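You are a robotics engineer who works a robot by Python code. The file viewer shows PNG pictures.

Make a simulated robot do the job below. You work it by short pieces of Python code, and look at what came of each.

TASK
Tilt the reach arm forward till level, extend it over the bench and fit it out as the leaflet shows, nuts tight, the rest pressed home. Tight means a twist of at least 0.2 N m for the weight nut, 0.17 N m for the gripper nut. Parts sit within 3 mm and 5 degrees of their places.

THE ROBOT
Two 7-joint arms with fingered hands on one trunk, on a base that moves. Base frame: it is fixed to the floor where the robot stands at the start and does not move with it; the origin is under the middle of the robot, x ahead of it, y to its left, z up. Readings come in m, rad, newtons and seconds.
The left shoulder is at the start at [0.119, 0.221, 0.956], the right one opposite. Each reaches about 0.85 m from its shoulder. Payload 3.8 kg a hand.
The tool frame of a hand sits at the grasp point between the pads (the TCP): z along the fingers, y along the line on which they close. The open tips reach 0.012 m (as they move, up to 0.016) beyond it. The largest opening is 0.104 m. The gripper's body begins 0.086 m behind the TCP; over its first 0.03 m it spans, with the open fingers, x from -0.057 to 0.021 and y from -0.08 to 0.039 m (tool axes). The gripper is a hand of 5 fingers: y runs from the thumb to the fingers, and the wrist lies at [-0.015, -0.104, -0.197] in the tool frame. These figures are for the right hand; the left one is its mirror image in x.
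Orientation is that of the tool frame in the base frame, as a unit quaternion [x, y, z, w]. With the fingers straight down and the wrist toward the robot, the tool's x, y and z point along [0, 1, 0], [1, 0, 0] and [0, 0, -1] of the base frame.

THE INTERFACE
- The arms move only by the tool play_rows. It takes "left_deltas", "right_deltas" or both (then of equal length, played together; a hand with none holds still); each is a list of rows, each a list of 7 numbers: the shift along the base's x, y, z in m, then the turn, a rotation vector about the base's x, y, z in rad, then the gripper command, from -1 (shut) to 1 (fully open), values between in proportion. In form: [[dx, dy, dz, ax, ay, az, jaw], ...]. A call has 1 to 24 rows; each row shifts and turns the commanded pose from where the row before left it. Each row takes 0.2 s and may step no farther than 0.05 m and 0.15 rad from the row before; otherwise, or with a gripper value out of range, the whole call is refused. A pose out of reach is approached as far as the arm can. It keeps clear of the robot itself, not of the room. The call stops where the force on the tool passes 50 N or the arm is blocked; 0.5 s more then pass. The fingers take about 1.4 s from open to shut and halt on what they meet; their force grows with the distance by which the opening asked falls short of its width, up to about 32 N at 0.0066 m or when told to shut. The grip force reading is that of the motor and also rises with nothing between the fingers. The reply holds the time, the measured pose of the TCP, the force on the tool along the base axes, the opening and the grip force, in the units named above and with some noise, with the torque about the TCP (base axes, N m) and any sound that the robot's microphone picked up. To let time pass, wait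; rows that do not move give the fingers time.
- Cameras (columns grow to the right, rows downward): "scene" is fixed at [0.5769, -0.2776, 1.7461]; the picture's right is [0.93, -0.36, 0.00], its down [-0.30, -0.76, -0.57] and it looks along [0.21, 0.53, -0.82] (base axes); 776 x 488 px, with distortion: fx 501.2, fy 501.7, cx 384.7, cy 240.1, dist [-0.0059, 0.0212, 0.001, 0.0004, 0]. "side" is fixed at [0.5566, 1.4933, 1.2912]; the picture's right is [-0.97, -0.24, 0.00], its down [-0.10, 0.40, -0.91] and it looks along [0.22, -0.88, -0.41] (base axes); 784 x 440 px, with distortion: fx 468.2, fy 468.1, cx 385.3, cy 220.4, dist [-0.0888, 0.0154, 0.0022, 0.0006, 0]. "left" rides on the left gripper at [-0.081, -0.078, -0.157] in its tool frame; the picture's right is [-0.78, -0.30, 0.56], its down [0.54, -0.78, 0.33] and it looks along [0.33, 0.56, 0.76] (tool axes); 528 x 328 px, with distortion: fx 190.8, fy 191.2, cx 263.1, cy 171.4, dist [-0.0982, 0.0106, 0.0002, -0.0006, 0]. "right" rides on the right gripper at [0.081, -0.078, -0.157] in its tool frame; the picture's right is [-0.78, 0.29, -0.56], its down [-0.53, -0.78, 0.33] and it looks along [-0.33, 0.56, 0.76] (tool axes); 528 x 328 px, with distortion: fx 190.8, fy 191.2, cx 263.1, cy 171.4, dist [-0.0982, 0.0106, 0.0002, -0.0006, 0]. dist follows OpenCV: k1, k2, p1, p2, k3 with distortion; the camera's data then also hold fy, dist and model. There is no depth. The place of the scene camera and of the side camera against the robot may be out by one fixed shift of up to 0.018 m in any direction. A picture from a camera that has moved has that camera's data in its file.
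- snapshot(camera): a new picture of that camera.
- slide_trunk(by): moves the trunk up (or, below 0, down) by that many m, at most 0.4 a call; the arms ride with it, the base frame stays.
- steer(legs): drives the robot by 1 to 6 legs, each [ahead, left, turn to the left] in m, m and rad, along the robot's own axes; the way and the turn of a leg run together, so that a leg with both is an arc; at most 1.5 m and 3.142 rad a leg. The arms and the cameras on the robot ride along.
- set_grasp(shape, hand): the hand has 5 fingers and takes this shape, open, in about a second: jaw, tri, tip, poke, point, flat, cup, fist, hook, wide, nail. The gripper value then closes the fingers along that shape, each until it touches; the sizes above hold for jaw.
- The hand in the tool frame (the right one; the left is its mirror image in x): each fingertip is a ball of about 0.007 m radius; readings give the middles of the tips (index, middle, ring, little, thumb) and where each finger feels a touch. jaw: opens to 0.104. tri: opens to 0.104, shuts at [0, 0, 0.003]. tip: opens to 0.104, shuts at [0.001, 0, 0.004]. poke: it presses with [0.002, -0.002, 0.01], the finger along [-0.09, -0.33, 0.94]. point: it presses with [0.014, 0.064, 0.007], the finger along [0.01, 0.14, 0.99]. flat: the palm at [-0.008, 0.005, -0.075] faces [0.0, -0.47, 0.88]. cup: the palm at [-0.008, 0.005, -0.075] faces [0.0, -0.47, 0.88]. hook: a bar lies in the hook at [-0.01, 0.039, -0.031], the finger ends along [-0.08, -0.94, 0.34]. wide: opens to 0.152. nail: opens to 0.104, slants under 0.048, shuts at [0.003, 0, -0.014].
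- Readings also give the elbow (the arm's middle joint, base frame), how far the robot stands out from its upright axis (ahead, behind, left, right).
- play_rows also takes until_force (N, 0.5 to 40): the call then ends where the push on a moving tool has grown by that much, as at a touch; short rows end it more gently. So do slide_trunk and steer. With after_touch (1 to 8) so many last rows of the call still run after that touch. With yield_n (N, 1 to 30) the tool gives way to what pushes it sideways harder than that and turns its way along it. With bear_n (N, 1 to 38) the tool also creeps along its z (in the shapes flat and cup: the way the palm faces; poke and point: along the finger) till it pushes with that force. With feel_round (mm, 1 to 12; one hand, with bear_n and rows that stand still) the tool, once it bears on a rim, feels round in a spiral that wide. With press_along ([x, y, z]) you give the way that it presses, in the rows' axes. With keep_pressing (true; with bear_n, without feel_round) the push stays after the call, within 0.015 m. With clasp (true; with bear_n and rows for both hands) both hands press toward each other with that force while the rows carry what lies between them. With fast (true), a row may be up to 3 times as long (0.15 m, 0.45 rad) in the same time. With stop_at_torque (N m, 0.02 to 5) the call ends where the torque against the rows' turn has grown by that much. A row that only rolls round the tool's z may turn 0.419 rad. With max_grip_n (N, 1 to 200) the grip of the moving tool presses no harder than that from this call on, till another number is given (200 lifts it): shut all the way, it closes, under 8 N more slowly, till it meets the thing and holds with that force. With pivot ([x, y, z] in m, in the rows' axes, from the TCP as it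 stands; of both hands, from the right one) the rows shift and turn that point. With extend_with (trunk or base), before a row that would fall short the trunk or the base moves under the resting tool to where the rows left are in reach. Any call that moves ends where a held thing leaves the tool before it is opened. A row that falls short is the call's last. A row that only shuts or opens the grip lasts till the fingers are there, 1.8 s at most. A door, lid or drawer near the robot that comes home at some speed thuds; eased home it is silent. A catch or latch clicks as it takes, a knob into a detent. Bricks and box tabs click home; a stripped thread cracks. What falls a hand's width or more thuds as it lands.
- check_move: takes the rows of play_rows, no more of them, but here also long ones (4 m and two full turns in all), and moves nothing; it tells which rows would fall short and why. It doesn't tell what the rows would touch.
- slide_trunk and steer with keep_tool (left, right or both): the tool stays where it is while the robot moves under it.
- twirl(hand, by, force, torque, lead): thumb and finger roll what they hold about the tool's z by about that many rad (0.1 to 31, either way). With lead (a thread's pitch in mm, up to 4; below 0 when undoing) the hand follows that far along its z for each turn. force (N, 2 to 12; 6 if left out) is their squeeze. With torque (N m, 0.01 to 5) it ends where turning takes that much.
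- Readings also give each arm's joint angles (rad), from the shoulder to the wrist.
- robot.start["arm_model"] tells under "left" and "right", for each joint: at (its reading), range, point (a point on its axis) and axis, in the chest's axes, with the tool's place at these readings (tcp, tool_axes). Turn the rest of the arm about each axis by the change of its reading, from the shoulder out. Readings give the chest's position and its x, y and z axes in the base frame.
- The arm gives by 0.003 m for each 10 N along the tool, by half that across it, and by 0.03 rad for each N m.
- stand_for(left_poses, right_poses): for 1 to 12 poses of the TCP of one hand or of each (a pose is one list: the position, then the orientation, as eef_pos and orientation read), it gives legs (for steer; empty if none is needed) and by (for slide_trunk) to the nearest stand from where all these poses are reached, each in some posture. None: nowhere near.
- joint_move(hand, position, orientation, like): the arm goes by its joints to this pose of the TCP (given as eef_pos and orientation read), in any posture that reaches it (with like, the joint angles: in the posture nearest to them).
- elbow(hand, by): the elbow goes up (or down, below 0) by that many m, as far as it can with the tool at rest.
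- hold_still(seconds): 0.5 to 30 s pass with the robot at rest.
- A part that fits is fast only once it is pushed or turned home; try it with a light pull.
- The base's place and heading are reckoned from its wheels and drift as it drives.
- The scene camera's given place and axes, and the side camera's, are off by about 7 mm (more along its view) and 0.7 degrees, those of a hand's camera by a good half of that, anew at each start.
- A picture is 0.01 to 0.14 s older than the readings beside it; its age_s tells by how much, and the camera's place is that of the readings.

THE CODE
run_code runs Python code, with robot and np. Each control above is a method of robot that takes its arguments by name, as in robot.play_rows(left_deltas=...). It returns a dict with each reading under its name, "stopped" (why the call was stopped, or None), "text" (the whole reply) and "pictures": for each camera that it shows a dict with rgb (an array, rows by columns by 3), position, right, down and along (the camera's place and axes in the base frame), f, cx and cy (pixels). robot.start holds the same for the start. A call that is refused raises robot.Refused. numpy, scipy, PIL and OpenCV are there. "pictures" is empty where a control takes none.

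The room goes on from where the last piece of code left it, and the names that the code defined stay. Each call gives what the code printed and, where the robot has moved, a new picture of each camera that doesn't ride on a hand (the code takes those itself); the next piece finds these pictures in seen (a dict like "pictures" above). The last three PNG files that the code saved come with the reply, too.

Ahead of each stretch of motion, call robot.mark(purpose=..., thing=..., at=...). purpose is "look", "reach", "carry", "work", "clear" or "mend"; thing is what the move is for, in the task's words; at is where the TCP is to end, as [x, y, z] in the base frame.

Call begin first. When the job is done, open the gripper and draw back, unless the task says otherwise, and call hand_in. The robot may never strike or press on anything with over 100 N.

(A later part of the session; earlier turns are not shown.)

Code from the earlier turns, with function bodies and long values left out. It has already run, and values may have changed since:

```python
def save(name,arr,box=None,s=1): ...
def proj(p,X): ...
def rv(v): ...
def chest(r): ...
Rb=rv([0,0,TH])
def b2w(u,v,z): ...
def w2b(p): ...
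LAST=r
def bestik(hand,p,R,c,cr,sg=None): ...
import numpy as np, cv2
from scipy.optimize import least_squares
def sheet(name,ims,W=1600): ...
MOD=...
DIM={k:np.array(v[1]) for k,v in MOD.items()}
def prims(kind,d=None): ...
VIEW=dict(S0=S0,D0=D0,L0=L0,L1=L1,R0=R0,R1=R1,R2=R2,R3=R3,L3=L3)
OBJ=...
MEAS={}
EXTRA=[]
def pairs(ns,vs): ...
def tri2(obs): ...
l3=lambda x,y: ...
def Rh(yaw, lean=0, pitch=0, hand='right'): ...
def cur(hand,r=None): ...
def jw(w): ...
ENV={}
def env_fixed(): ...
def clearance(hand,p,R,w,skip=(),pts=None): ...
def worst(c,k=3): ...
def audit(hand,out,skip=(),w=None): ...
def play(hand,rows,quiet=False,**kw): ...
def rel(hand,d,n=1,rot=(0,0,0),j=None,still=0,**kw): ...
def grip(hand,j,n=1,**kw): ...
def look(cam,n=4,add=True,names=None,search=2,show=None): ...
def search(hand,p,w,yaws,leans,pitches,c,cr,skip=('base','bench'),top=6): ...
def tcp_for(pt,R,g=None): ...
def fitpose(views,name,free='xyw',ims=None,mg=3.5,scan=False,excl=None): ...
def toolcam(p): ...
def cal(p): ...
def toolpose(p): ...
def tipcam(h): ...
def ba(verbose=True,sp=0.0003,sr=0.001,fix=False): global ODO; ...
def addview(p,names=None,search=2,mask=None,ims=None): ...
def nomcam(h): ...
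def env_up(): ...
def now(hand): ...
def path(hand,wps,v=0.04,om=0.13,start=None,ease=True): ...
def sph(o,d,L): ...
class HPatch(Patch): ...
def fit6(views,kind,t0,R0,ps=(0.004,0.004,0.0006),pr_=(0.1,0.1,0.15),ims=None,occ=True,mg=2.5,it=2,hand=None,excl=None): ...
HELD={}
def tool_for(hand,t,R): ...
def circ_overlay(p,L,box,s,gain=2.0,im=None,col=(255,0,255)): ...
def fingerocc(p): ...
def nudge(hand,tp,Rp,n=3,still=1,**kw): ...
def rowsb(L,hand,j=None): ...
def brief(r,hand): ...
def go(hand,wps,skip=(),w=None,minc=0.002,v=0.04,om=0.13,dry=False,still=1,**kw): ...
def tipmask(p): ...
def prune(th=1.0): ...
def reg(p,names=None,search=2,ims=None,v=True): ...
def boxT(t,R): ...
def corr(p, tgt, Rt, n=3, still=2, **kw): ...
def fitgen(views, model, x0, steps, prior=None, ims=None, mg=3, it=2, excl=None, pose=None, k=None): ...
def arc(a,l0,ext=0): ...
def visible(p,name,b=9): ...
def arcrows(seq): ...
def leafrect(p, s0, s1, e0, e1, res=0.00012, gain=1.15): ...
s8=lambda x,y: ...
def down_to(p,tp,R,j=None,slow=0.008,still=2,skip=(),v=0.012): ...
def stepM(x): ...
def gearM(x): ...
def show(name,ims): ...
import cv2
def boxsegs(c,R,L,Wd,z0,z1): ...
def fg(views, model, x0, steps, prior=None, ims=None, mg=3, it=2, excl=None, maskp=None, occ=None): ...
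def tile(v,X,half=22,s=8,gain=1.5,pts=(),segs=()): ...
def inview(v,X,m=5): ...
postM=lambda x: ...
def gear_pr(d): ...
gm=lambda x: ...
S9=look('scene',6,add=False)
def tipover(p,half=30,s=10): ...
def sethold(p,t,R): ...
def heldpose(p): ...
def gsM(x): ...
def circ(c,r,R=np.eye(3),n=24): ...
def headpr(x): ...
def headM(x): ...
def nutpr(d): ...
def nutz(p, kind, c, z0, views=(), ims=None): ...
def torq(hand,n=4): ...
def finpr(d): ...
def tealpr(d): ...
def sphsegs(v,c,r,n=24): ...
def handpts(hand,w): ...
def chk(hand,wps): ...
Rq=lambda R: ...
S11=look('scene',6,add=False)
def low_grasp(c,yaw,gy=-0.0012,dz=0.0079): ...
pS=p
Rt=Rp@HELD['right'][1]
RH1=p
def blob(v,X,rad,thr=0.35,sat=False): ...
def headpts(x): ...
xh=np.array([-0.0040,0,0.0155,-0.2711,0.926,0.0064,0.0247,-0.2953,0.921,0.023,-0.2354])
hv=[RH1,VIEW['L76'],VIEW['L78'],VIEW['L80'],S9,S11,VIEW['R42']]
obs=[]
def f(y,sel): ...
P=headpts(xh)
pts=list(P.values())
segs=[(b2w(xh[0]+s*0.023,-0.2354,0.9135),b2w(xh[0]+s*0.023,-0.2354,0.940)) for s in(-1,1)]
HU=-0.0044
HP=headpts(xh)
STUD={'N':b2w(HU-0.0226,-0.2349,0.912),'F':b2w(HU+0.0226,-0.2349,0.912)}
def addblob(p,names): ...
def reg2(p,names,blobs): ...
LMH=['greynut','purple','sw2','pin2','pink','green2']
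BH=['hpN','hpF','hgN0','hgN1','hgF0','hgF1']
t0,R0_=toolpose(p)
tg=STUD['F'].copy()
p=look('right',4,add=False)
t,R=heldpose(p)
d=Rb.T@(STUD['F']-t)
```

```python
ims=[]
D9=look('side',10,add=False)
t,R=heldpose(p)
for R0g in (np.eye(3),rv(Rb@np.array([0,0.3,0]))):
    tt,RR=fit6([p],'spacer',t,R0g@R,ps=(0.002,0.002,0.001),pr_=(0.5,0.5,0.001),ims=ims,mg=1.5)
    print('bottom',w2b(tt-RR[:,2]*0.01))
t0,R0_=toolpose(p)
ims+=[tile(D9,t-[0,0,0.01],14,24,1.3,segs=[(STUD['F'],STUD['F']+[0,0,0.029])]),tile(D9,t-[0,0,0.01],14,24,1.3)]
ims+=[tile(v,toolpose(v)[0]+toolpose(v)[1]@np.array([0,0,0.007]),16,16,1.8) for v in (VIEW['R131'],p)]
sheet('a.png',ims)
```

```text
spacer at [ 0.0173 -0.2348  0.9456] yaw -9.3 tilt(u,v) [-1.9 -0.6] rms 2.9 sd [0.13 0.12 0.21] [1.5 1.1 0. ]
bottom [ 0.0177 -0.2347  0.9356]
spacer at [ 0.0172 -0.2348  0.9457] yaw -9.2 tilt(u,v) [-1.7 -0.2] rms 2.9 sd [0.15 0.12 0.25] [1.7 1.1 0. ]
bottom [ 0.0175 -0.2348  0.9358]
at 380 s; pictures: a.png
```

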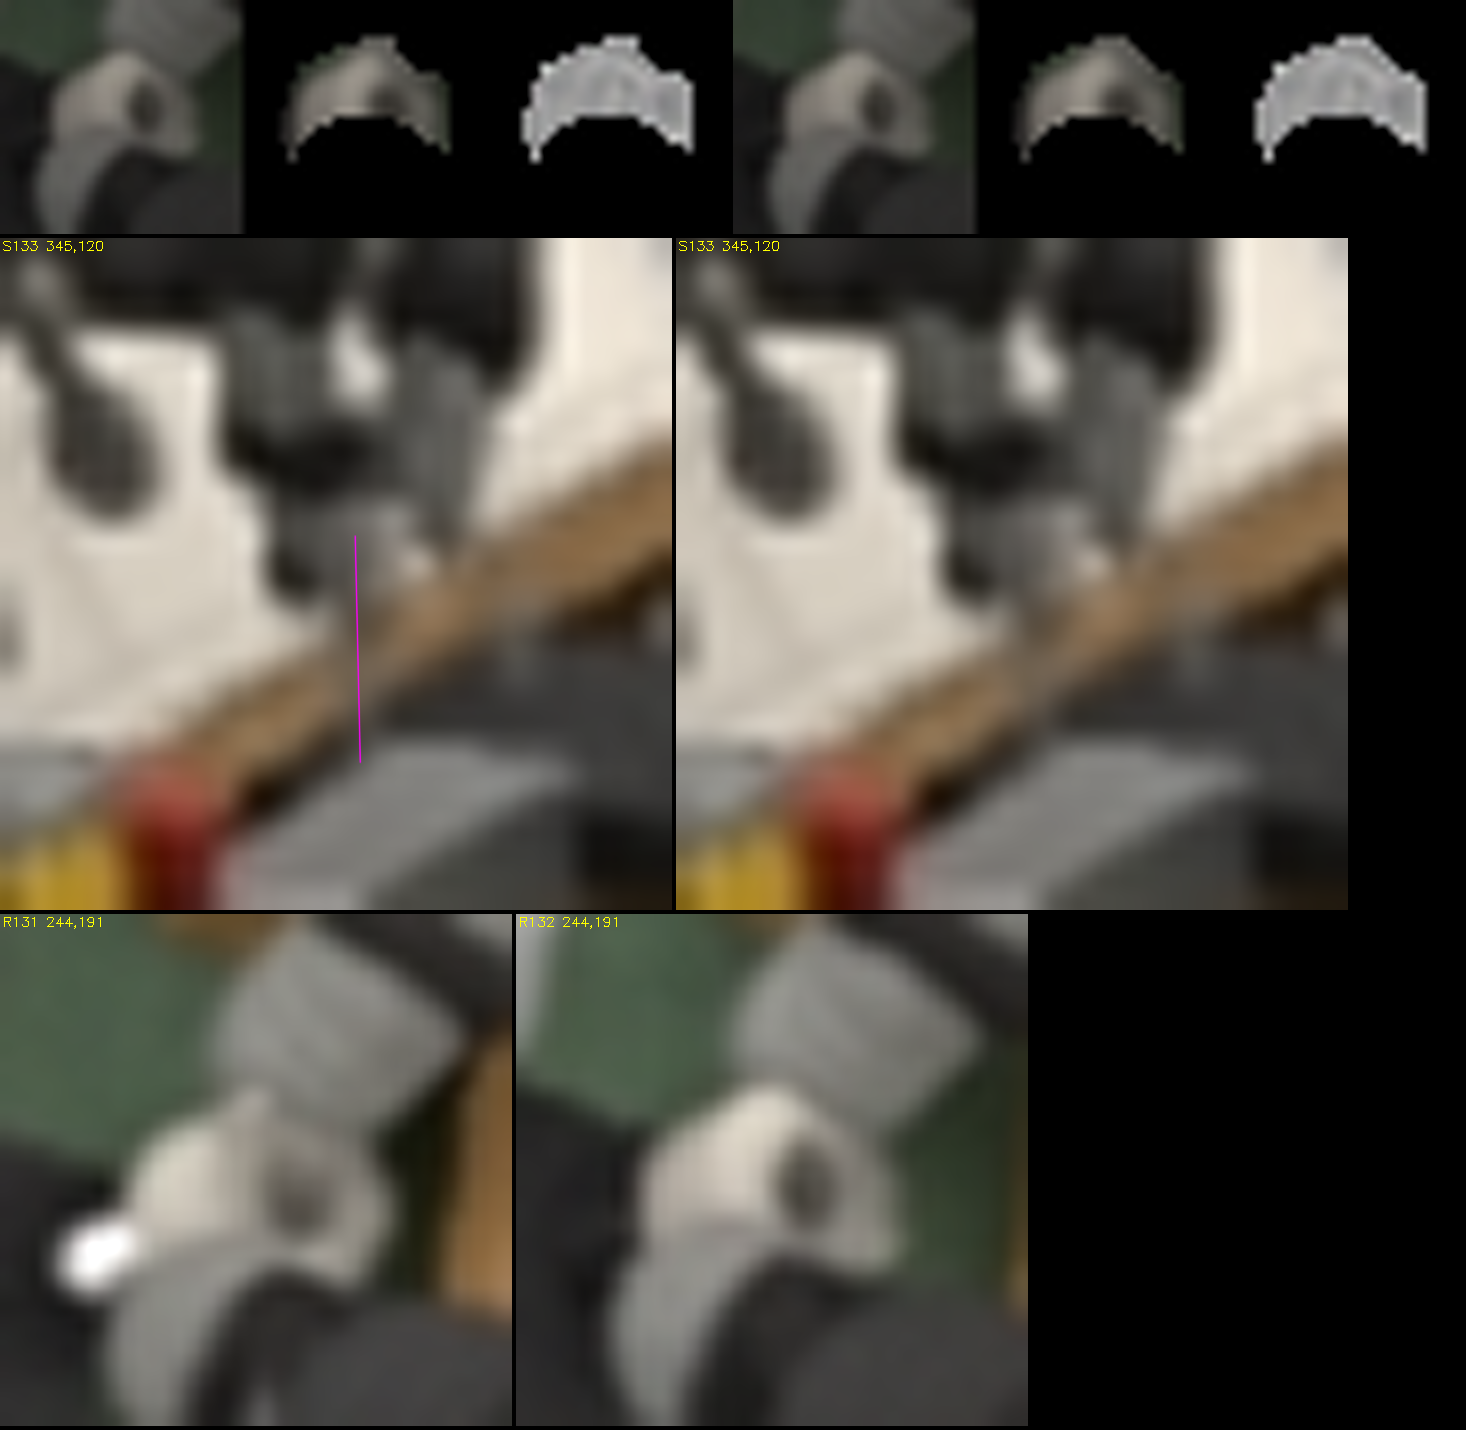

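```python
r=play('right',rowsb([[-0.0003,0.0003,-0.003]]*2+[[0,0,-0.004]]*3+[[0,0,-0.0015]]*6,'right'),until_force=4)
p=look('right',4,add=False); reg2(p,LMH,BH)
t,R=heldpose(p); d=Rb.T@(STUD['F']-t); print(w2b(t),d,w2b(toolpose(p)[0]))
sheet('a.png',[tile(p,t-[0,0,0.005],25,14,1.8,segs=circ(t,0.0069,R)+circ(t-R[:,2]*0.01,0.0069,R)+[(STUD['F'],STUD['F']+[0,0,0.029])]),tile(p,t-[0,0,0.005],25,14,1.8)])
```

```text
right t 382.9 STOP stopped in row 10 (right hand): the force on the tool changed by as much as was asked; the | b [ 0.0172 -0.2316  0.9256] yaw 79.7 z [ 0.  0. -1.] F [ 2.4 -0.  -0.2]  T [-0.04  0.02  0.05] w 0.0073 g 9.7 tips [[1.1, 8.2, 3.9], [0.6, -14.1, 3.2]] elb [-0.3  -0.39  1.02] q [ 1.13  0.69 -0.56  1.28  1.51 -1.63 -1.03]
   > right_touch: [[0.0004, 0.0032, 0.0038], -, -, -, [-0.0006, -0.0092, 0.0034]]
R134 dp [ 0.9 -0.5 -0.8 -0.5  0.4 -0.7] [('greynut', 0.1), ('purple', 0.31), ('sw2', 0.15), ('pin2', 0.2), ('pink', 0.03), ('green2', 0.62), ('hpN', 0.27), ('hpF', 0.17), ('hgN0', 0.1), ('hgN1', 0.08), ('hgF0', 0.19), ('hgF1', 0.16)]
[ 0.0181 -0.2347  0.9222] [ 0.0001 -0.0002 -0.0102] [ 0.0179 -0.2331  0.9254]
at 383 s; pictures: scene, side, a.png
```

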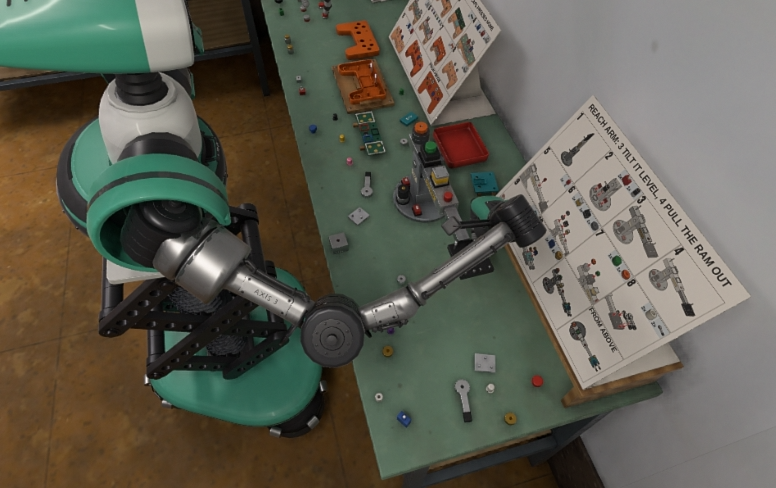

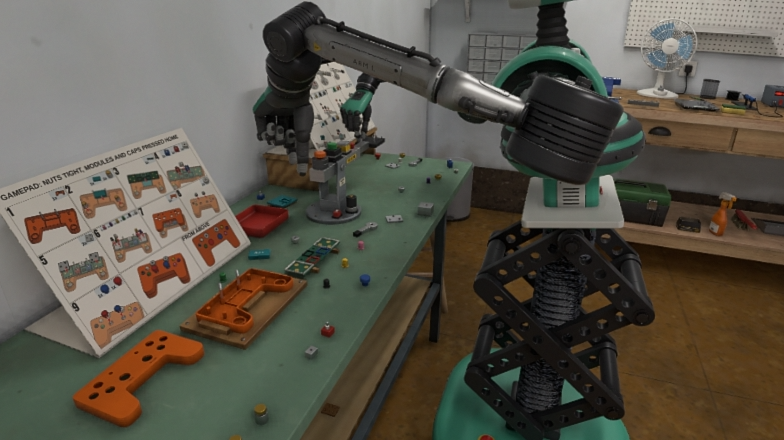

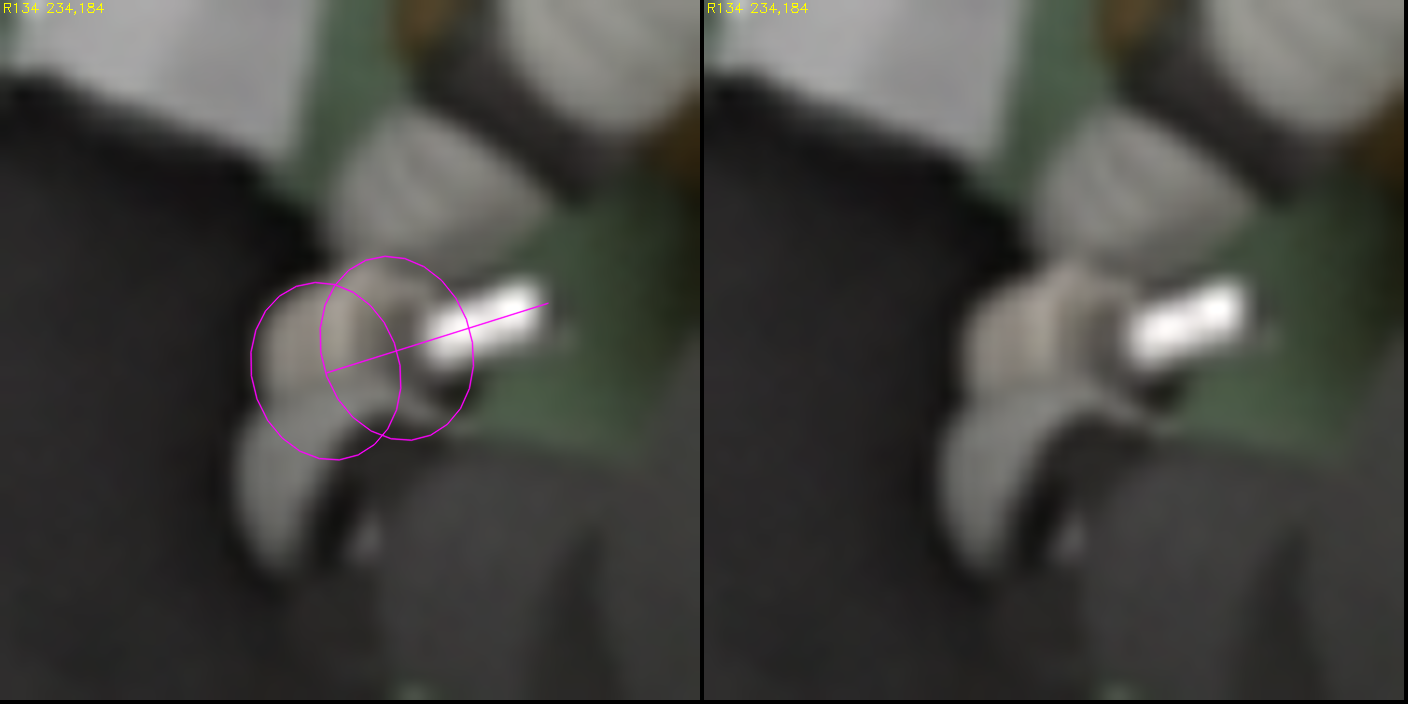

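```python
OBJ['spF']=dict(kind='spacer',p=STUD['F']+[0,0,0.010],yaw=0.)
for s,nm in((-1,'N'),(1,'F')):
    ENV['stud'+nm]=(HU+s*0.0226-0.0022,HU+s*0.0226+0.0022,-0.2371,-0.2327,0.91,0.942)
    ENV['piv'+nm]=(HU+s*0.0155-0.0025,HU+s*0.0155+0.0025,-0.2739,-0.2689,0.91,0.927)
    for i,gu in enumerate((0.0066,0.0246)): ENV['g%s%d'%(nm,i)]=(HU+s*gu-0.0018,HU+s*gu+0.0018,-0.2961,-0.2925,0.91,0.9185)
ENV['headp']=(HU-0.034,HU+0.034,-0.300,-0.223,0.90,0.912)
c,cr=chest(LAST)
print([(y,round(float(bestik('right',OBJ['spacer2']['p'],Rh(y,0),c,cr,-1)[0]),2)) for y in(20,40,60,80,100)])
t0,R0_=toolpose(p)
robot.mark(purpose='clear',thing='first white spacer',at=[float(x) for x in t0+[0,0,0.04]])
r=play('right',rowsb([[0,0,0.0005]],'right',jw(0.024)),quiet=True)
tp,R=low_grasp(OBJ['spacer2']['p'],80,dz=0.0087)
t1,R1_=cur('right')
robot.mark(purpose='reach',thing='second white spacer',at=[float(x) for x in tp])
wps=[(t1+[0,0,0.045],R1_,None,0.018),(b2w(-0.08,-0.30,0.975),R,None),(b2w(-0.225,-0.425,0.875),R,jw(0.026)),(tp+[0,0,0.03],R,jw(0.026),0.03)]
r=go('right',wps,skip=('spF','headp','ram'),still=2)
ims=[]
p=look('right',4,add=False); reg(p,['spacer2','greynut','purple','brass1'],ims=ims,search=3)
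x=fg([p],lambda x:(prims('spacer'),np.eye(3),b2w(*x)),np.r_[w2b(OBJ['spacer2']['p'])[:2],0.790],[.0002]*3,prior=[.003,.003,.0001],ims=ims,occ=True)
print('err',np.round(Rb.T@(toolpose(p)[0]-tp)*1e3,1),w2b(OBJ['spacer2']['p']))
S11=look('scene',6,add=False)
sheet('a.png',ims+[tile(S11,b2w(HU,-0.255,0.92),30,10,1.6)]); save('b.png',p['rgb'],None,2.5)
```

```text
[(20, 0.39), (40, 0.53), (60, 0.64), (80, 0.61), (100, 0.62)]
rows 15 clear [('studF', 7.6), ('pivF', 8.6), ('studN', 22.2), ('spacer2', 24.8)] ik [0.74, 0.69, 0.64, 0.65, 0.68, 0.6]
right t 388.1  | b [-0.2394 -0.4362  0.82  ] yaw 80.2 z [ 0.002 -0.    -1.   ] F [ 0.6 -0.3 -0.4] Fm [-0.  -0.  -0.7] T [-0.01  0.02  0.03] w 0.027 g 0.0 tips [[0.2, 18.8, 3.5], [0.3, -21.7, 2.4]] elb [-0.56 -0.46  0.98] q [-0.33  0.92  0.64  1.79  1.68 -1.7  -1.48]
R135 dp [-0.6  0.4 -0.2  0.   0.3  0.5] [('greynut', 0.14)] dropped []
x [-0.2393 -0.4375  0.79  ] sd [0.08 0.07 0.09] rms 3.7
err [-2.2  0.7 27.4] [-0.2377 -0.4379  0.7895]
at 388 s; pictures: scene, side, a.png, b.png
```

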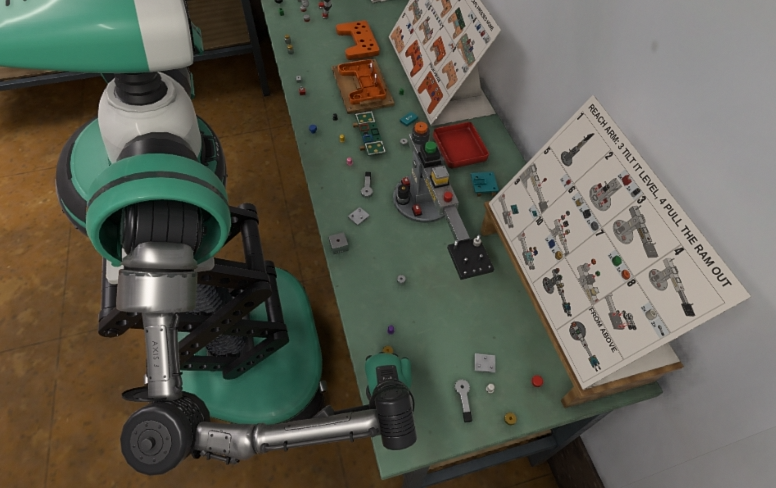

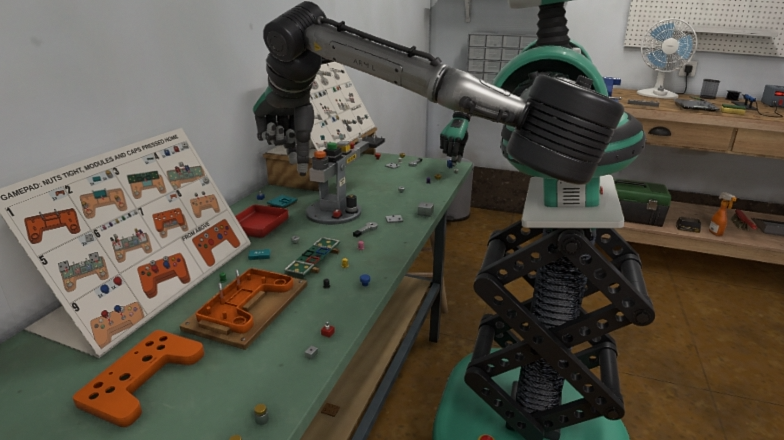

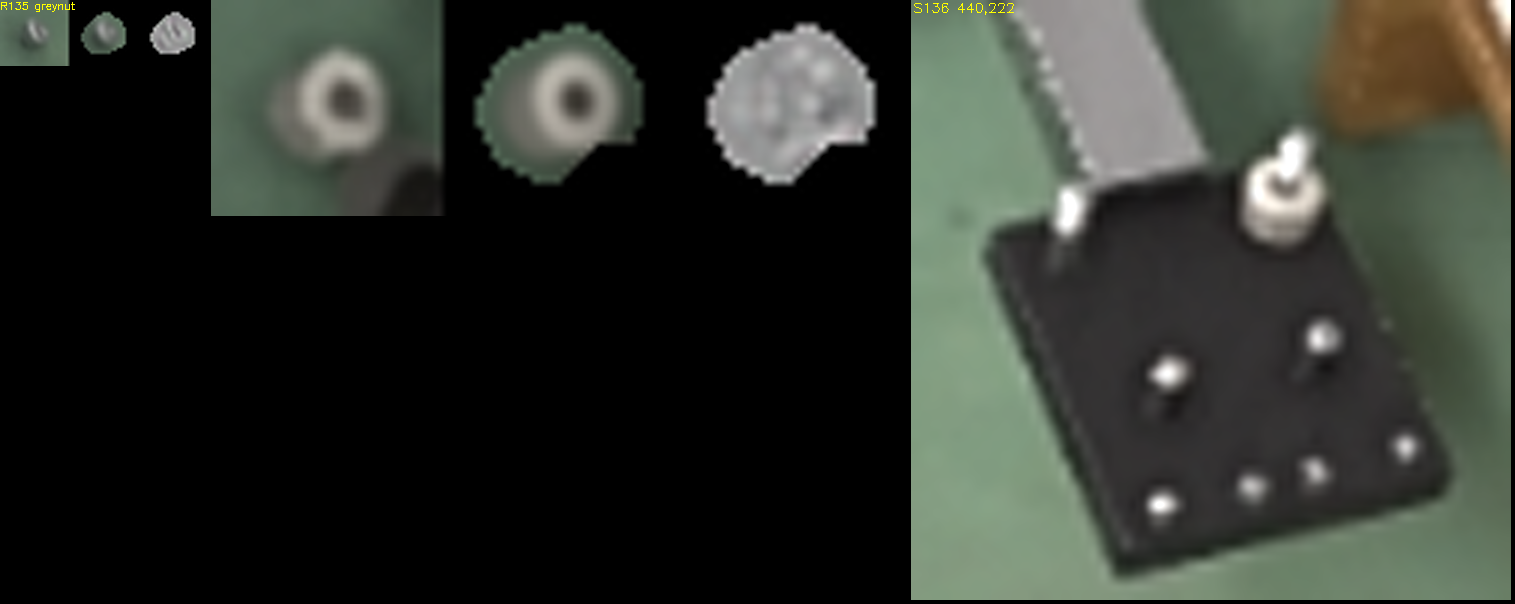

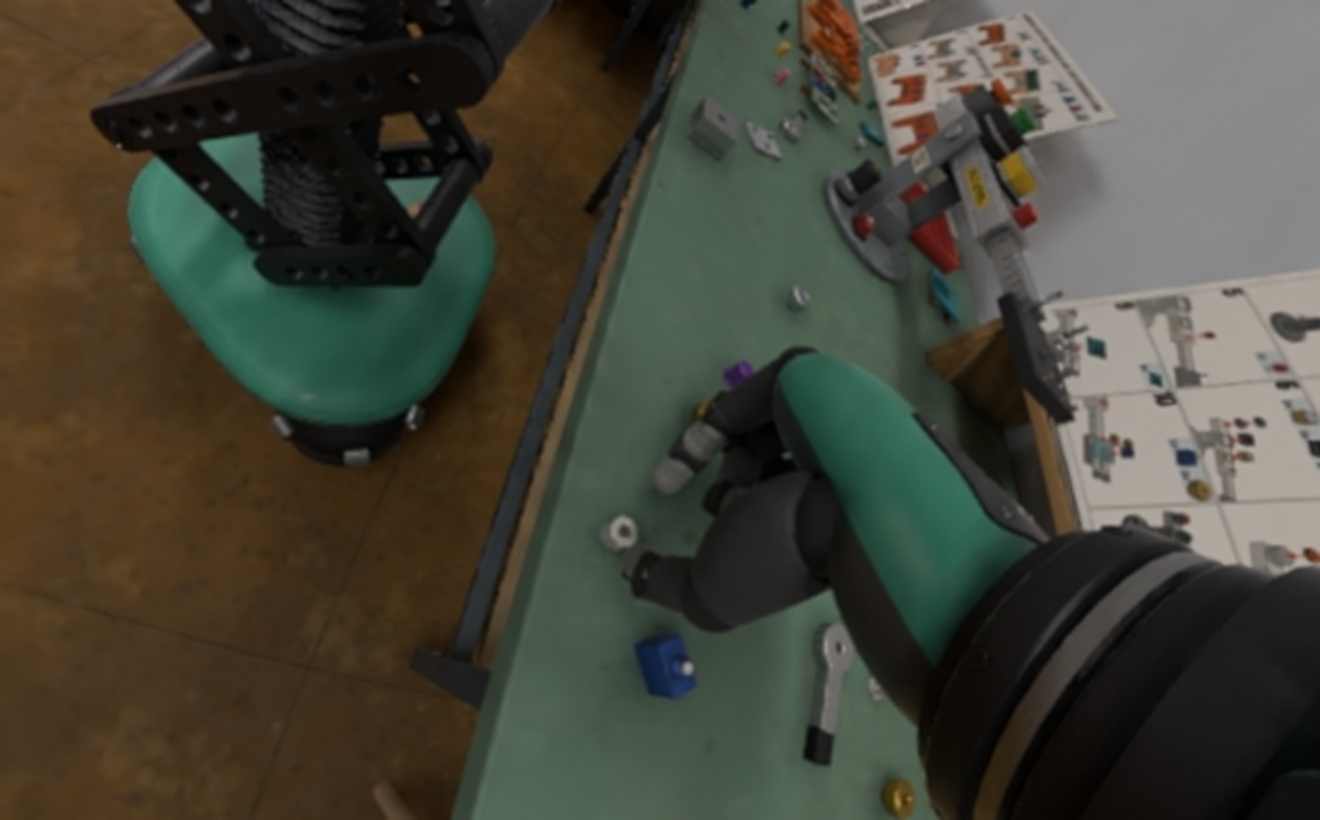

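```python
RS1=p
sp2=b2w(*x)
tp,R=low_grasp(sp2,80,dz=0.0085)
r=down_to(p,tp,R,skip=('spacer2',))
p=look('right',4,add=False); reg(p,['greynut','sw2','pink','spacer2']); ims=[]; RS2=p
x=fg([p],lambda x:(prims('spacer'),np.eye(3),b2w(*x)),w2b(sp2),[.0002]*3,prior=[.003,.003,.0001],ims=ims,occ=True)
tp,R=low_grasp(b2w(*x),80,dz=0.0085)
err=Rb.T@(toolpose(p)[0]-tp); print('err',np.round(err*1e3,1))
sheet('a.png',ims+[tipover(p,35)])
```

```text
rows 5 clear [('bench', 1.0), ('servo', 27.0), ('brass1', 46.0), ('purple', 92.9)] ik [0.61, 0.61, 0.61]
right t 389.5  | b [-0.2399 -0.4344  0.7945] yaw 80.1 z [ 0.002 -0.    -1.   ] F [-0.2  0.8 -0.9] Fm [ 0.  -0.3 -0.4] T [-0.01  0.01  0.03] w 0.027 g 0.1 tips [[0.2, 18.8, 3.5], [0.3, -21.7, 2.4]] elb [-0.56 -0.45  0.97] q [-0.32  0.9   0.58  1.75  1.65 -1.66 -1.52]
R137 dp [ 0.  -0.1 -0.1 -0.1  0.  -0.4] [('greynut', 0.17), ('sw2', 0.33)] dropped []
x [-0.2392 -0.4378  0.79  ] sd [0.11 0.09 0.13] rms 5.4
err [-0.4  0.5  1.9]
at 390 s; pictures: scene, side, a.png
```

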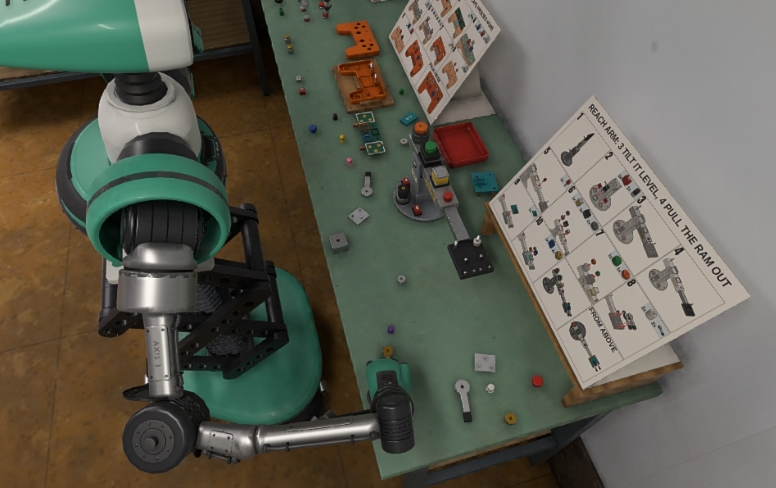

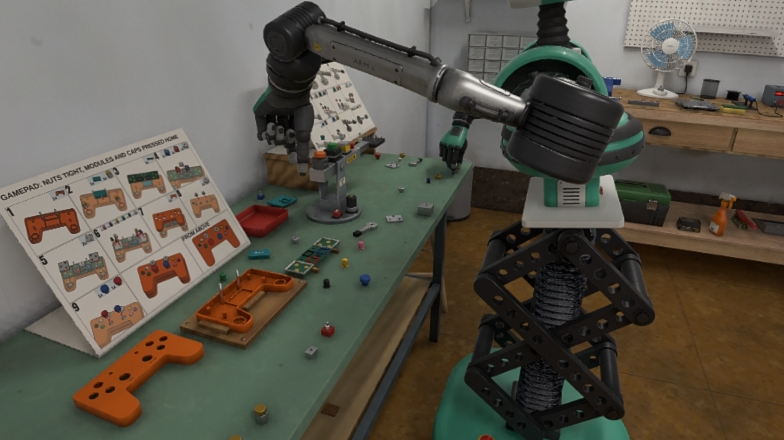

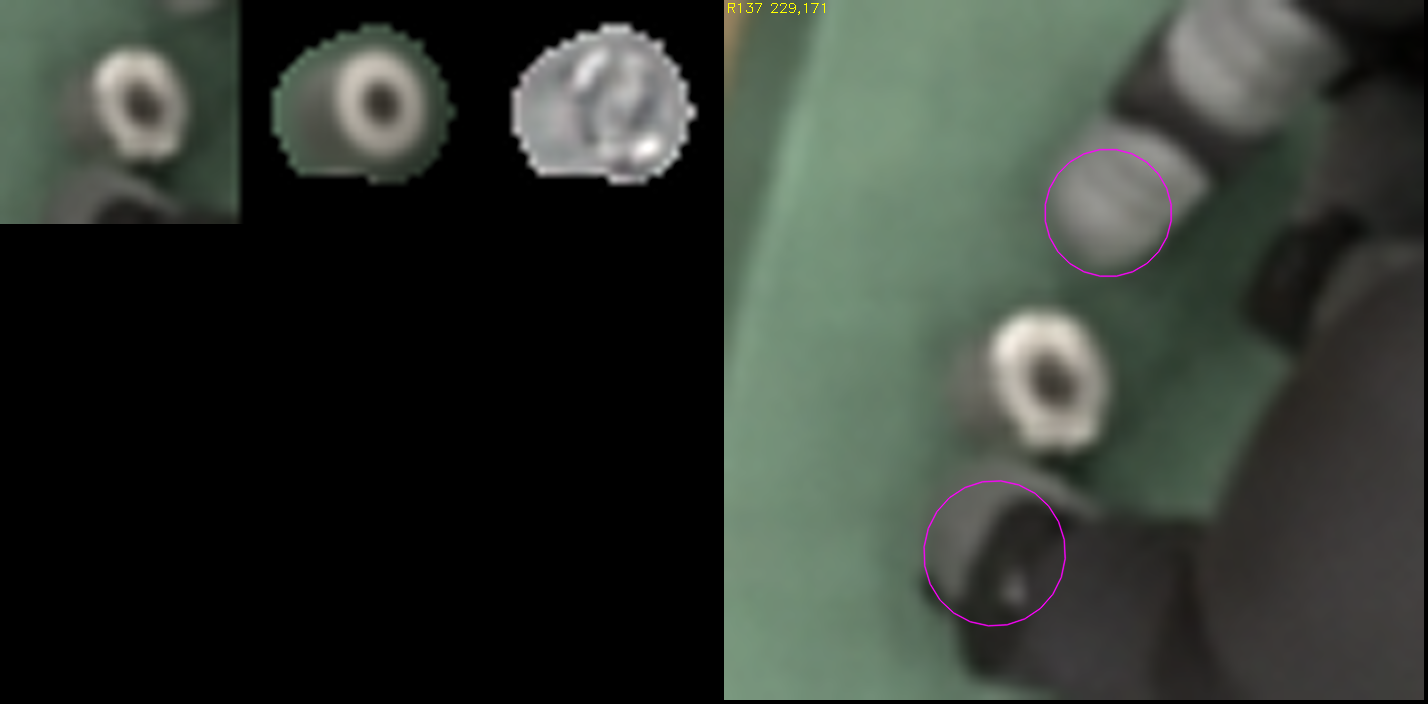

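```python
r=play('right',rowsb([[0.0004,-0.0005,-0.0024]],'right')+[[0,0,0,0,0,0,-1.]]*4,max_grip_n=10)
OBJ['spacer2']['gone']=True
p=look('right',4,add=False); reg(p,['greynut','sw2','pink']); ims=[]
t,R=fit6([p],'spacer',b2w(*x),np.eye(3),ps=(0.002,0.002,0.0002),pr_=(0.003,0.003,0.001),ims=ims)
sethold(p,t,np.eye(3))
ims+=[tile(v,toolpose(v)[0]+toolpose(v)[1]@np.array([0,0,0.007]),16,16,1.8) for v in (pS,p)]
sheet('a.png',ims)
```

```text
right t 391.6  | b [-0.2387 -0.436   0.7914] yaw 80.1 z [ 0.002 -0.    -1.   ] F [ 0.6 -0.3  0.6] Fm [-0.   0.2  1.7] T [ 0.   -0.01  0.03] w 0.0108 g 9.7 tips [[1.1, 10.9, 4.1], [0.1, -12.3, 1.4]] elb [-0.56 -0.46  0.97] q [-0.32  0.91  0.58  1.74  1.65 -1.66 -1.53]
   > right_touch: [[0.0008, 0.0069, 0.0039], -, -, -, [-0.0001, -0.0072, 0.003]]
R138 dp [-0.3  0.3 -0.   0.1  0.1  0. ] [('greynut', 0.62), ('sw2', 0.23)] dropped []
spacer at [-0.2383 -0.4366  0.79  ] yaw 6.2 tilt(u,v) [-0. -0.] rms 4.1 sd [0.15 0.16 0.18] [0.2 0.2 0.1]
in tool [0.0017 0.0001 0.0013]
at 392 s; pictures: scene, side, a.png
```

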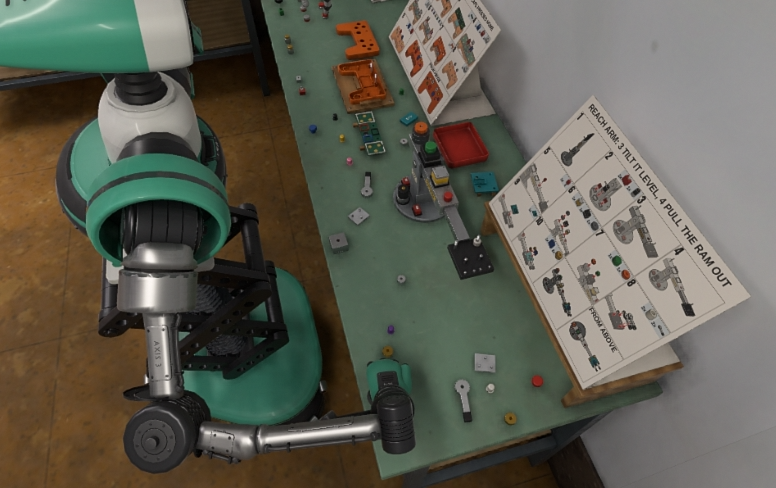

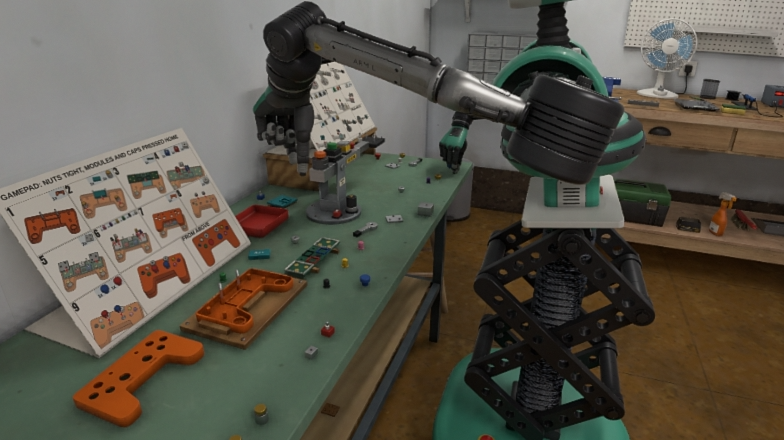

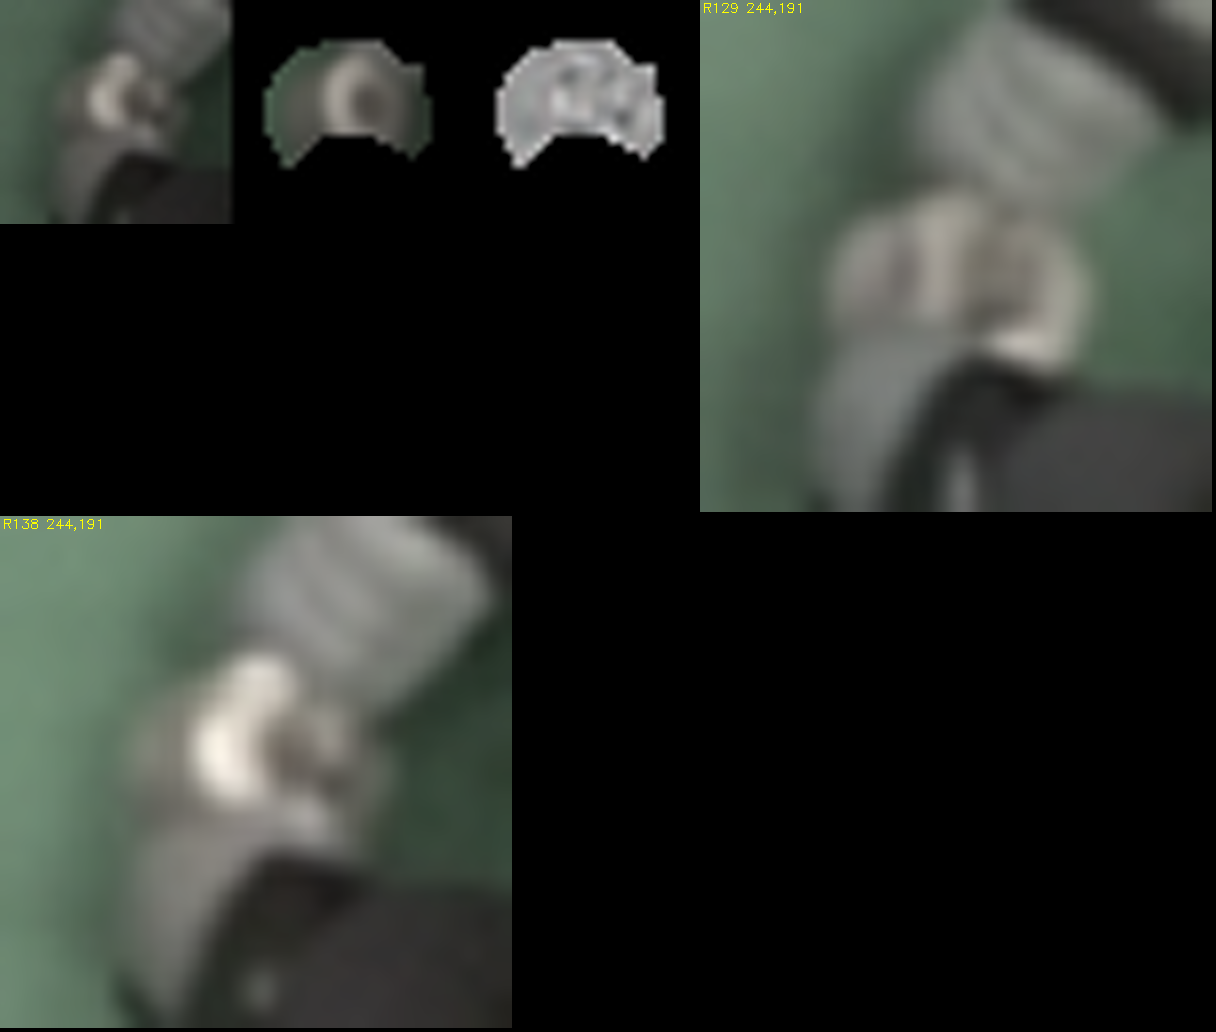

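```python
t0,R0_=toolpose(p); sethold(p,t0+R0_@np.array([0.0009,0.0002,0.0023]),np.eye(3))
Rp=Rh(85,0); Rt=Rp@HELD['right'][1]
hov=STUD['N'].copy(); hov[2]=0.941+0.008+0.010
tp,Rp=tool_for('right',hov,Rt)
robot.mark(purpose='carry',thing='second white spacer',at=[float(x) for x in tp-[0,0,0.036]])
t1,R1_=cur('right')
wps=[(t1+[0,0,0.025],R1_,None,0.01),(b2w(-0.19,-0.39,0.90),Rh(82,0),None),(b2w(-0.06,-0.265,0.982),Rp,None),(tp+[0,0,0.015],Rp,None,0.03),(tp,Rp,None,0.01)]
r=go('right',wps,skip=('bench',),w=0.014,still=2)
p=look('right',4,add=False); ims=[]
reg2(p,LMH+['spF'],['hpN','hgN0','hgN1','hgF0','hgF1']); RH2=p
t,R=heldpose(p); print(w2b(t),w2b(STUD['N']))
tt,RR=fit6([p],'spacer',t,R,ps=(0.002,0.002,0.0003),pr_=(0.2,0.2,0.001),ims=ims,mg=2); print(toolpose(p)[1].T@(tt-toolpose(p)[0]))
S11=look('scene',6,add=False)
segs=circ(t,0.0069,R)+circ(t-R[:,2]*0.01,0.0069,R)+[(STUD['N'],STUD['N']+[0,0,0.029])]
ims+=[tile(p,t-[0,0,0.015],25,14,1.8,segs=segs),tile(p,t-[0,0,0.015],25,14,1.8),tile(S11,t-[0,0,0.015],18,16,1.5,segs=segs)]
sheet('a.png',ims)
```

```text
in tool [0.0009 0.0002 0.0023]
rows 15 clear [('studN', 12.0), ('servo', 27.6), ('pivN', 29.1), ('ram', 32.4)] ik [0.6, 0.68, 0.63, 0.64, 0.68, 0.68]
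right t 395.2  | b [-0.0271 -0.2338  0.9621] yaw 84.6 z [ 0.    -0.002 -1.   ] F [0.4 0.  0.4] Fm [ 0.3  0.1 -0.1] T [0.05 0.04 0.01] w 0.0094 g 10.5 tips [[1.1, 10.9, 4.1], [-0.3, -10.9, 1.9]] elb [-0.32 -0.41  1.03] q [ 1.09  0.78 -0.51  1.47  1.6  -1.72 -0.97]
   > right_touch: [[0.0012, 0.0067, 0.004], -, -, -, [0.0007, -0.0053, 0.0034]]
R139 dp [-0.3 -0.  -0.2  0.1 -0.3 -0.6] [('greynut', 0.06), ('purple', 0.04), ('sw2', 0.08), ('pin2', 0.08), ('pink', 0.21), ('green2', 0.22), ('hpN', 0.31), ('hgN0', 0.21), ('hgN1', 0.09), ('hgF0', 0.21), ('hgF1', 0.16)]
[-0.0265 -0.2341  0.9605] [-0.027  -0.2349  0.912 ]
spacer at [-0.0267 -0.2335  0.9609] yaw 10.5 tilt(u,v) [-1.5 -3.6] rms 5.5 sd [0.3  0.26 0.34] [3.1 2.7 0.1]
[0.0011 0.0008 0.002 ]
at 395 s; pictures: scene, side, a.png
```

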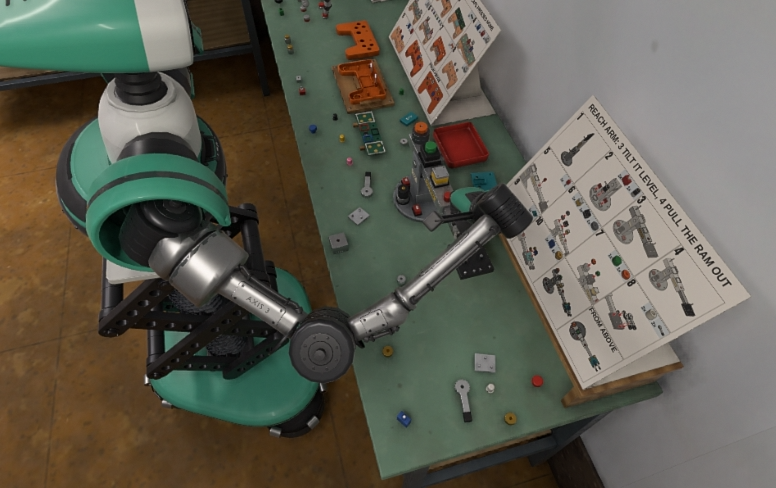

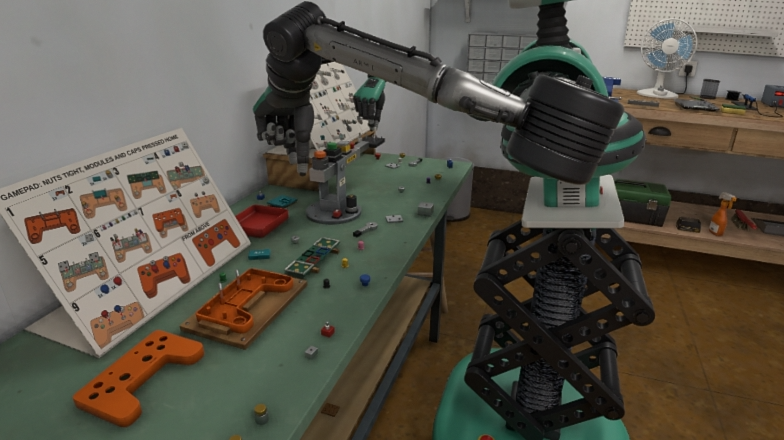

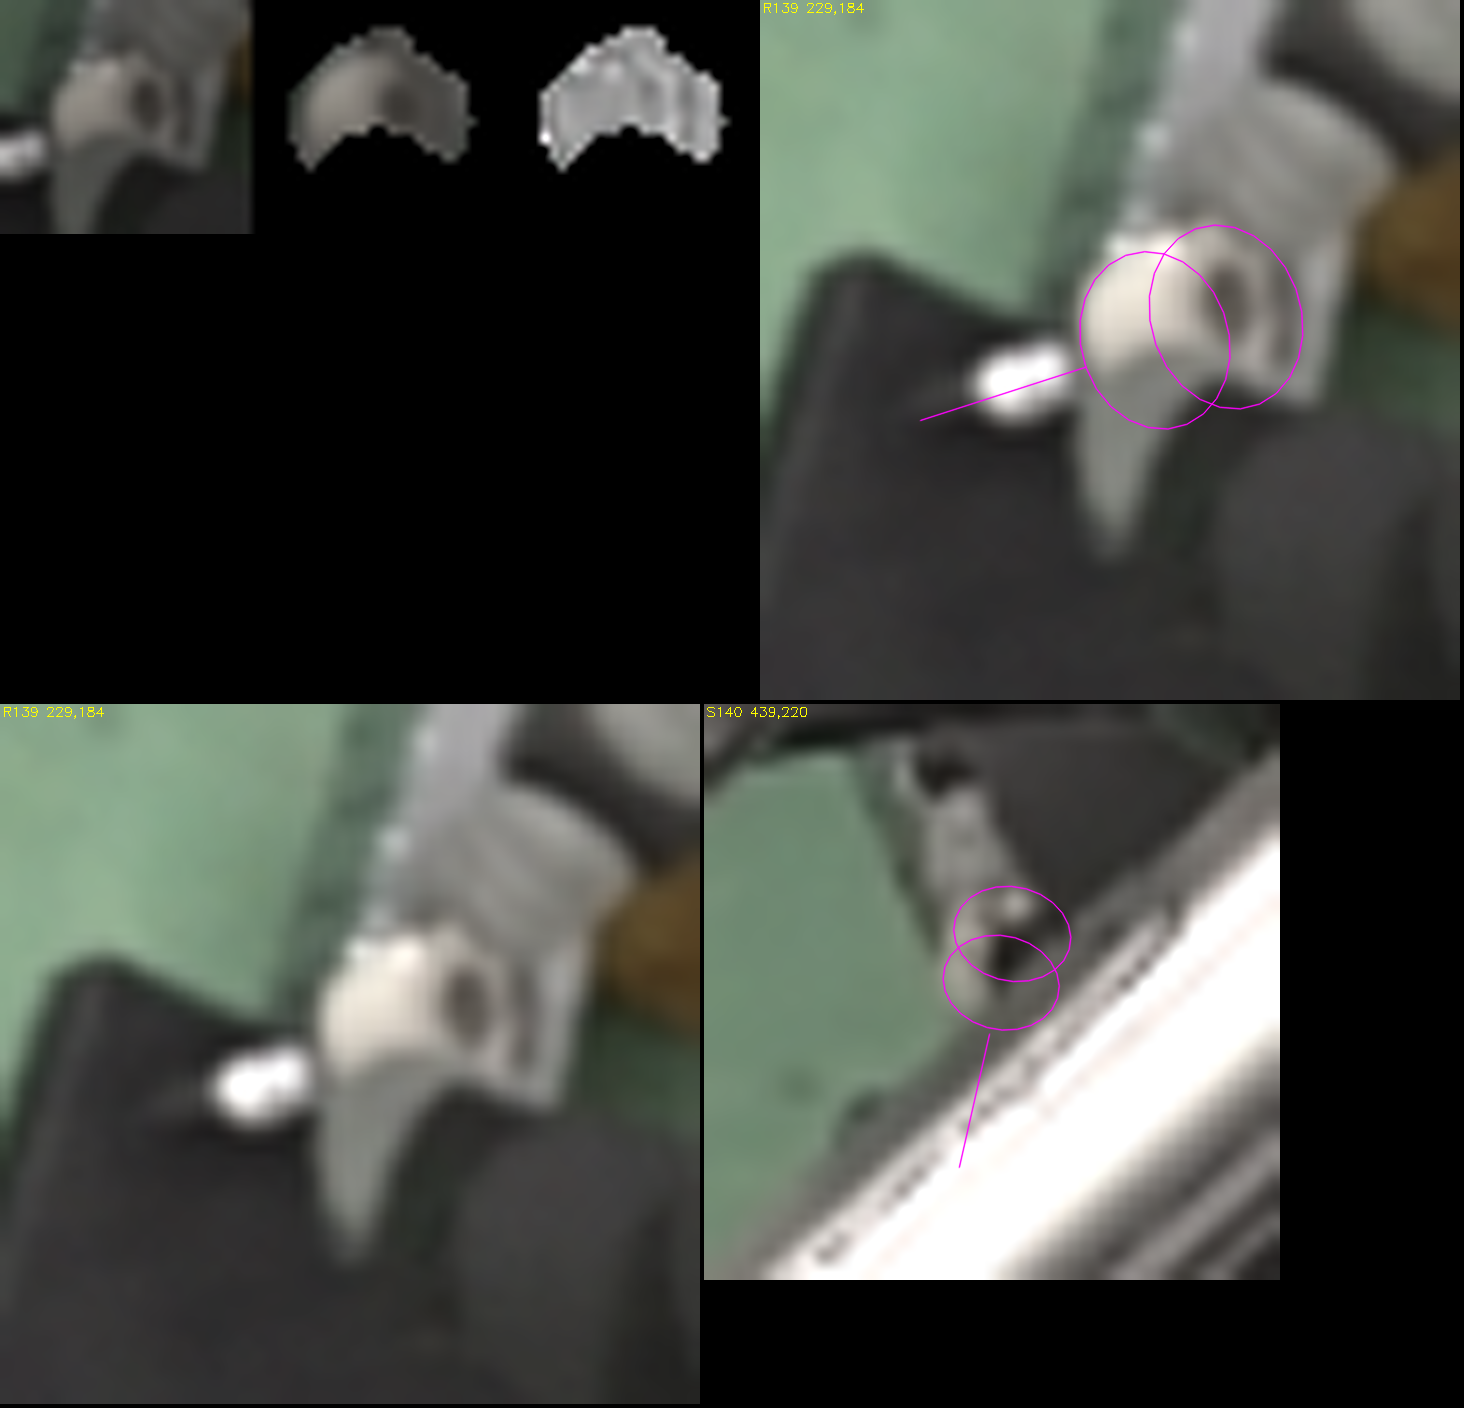

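```python
t0,R0_=toolpose(p); sethold(p,t0+R0_@np.array([0.001,0.0009,0.0022]),heldpose(p)[1])
STUD['N']=b2w(HU-0.0226,-0.2346,0.912)
tg=STUD['N'].copy(); tg[2]=0.9545
r=corr(p,tg,Rt,n=1,still=1)
p=look('right',4,add=False); reg2(p,LMH,['hpN','hgN0','hgN1','hgF0','hgF1'])
t,R=heldpose(p); d=Rb.T@(STUD['N']-t); print(w2b(t),d)
if np.hypot(*d[:2])<0.0015:
    r=play('right',rowsb([[d[0]*.8,d[1]*.8,-0.0015]]+[[0,0,-0.0015]]*6,'right'),until_force=3)
    p=look('right',4,add=False); reg2(p,LMH,['hpN','hgN0','hgN1','hgF0','hgF1'])
    t,R=heldpose(p); d=Rb.T@(STUD['N']-t); print(w2b(t),d)
ims=[]
fit6([p],'spacer',t,R,ps=(0.002,0.002,0.001),pr_=(0.5,0.5,0.001),ims=ims,mg=1.5)
sheet('a.png',ims+[tile(p,t-[0,0,0.01],25,14,1.8,segs=circ(t,0.0069,R)+circ(t-R[:,2]*0.01,0.0069,R)+[(STUD['N'],STUD['N']+[0,0,0.029])]),tile(p,t-[0,0,0.01],25,14,1.8)])
```

```text
in tool [0.001  0.0009 0.0022]
corr [-0.4 -1.2 -6.2] [ 0.1 -0.   0.4]
right t 395.8  | b [-0.0272 -0.2336  0.9565] yaw 85.2 z [ 0.    -0.002 -1.   ] F [0.1 0.  0.3]  T [-0.01 -0.02 -0.01] w 0.0115 g 9.8 tips [[2.4, 10.9, 4.3], [-0.3, -10.9, 1.9]] elb [-0.32 -0.41  1.03] q [ 1.08  0.78 -0.51  1.46  1.6  -1.71 -0.99]
   > right_touch: [[0.0021, 0.0072, 0.0033], -, -, -, [0.0007, -0.0061, 0.0031]]
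R141 dp [-0.1 -0.5  0.1  0.3 -0.3  0.2] [('greynut', 0.41), ('purple', 0.11), ('sw2', 0.12), ('pin2', 0.05), ('pink', 0.23), ('green2', 0.32), ('hpN', 0.12), ('hgN0', 0.18), ('hgN1', 0.05), ('hgF0', 0.3), ('hgF1', 0.26)]
[-0.0272 -0.2348  0.9546] [ 0.0002  0.0002 -0.0426]
right t 397.5  | b [-0.0277 -0.2341  0.9452] yaw 85.2 z [ 0.    -0.002 -1.   ] F [0.4 0.2 0.1]  T [-0.03 -0.    0.02] w 0.0107 g 9.5 tips [[1.5, 10.7, 3.6], [1.3, -12.8, 2.6]] elb [-0.32 -0.41  1.02] q [ 1.06  0.78 -0.51  1.47  1.6  -1.7  -1.  ]
   > right_touch: [[0.0011, 0.0056, 0.0033], -, -, -, [0.0006, -0.0072, 0.0031]]
R142 dp [-0.1  0.2 -0.3 -0.3 -0.1  0.2] [('greynut', 0.07), ('purple', 0.04), ('sw2', 0.14), ('pink', 0.14), ('green2', 0.13), ('hpN', 0.26), ('hgN0', 0.06), ('hgN1', 0.09), ('hgF0', 0.28), ('hgF1', 0.07)]
[-0.0273 -0.2338  0.9432] [ 0.0003 -0.0008 -0.0312]
spacer at [-0.027  -0.2338  0.9422] yaw 11.0 tilt(u,v) [-3.   1.3] rms 4.4 sd [0.38 0.34 0.59] [2.3 1.9 0.1]
at 398 s; pictures: scene, side, a.png
```

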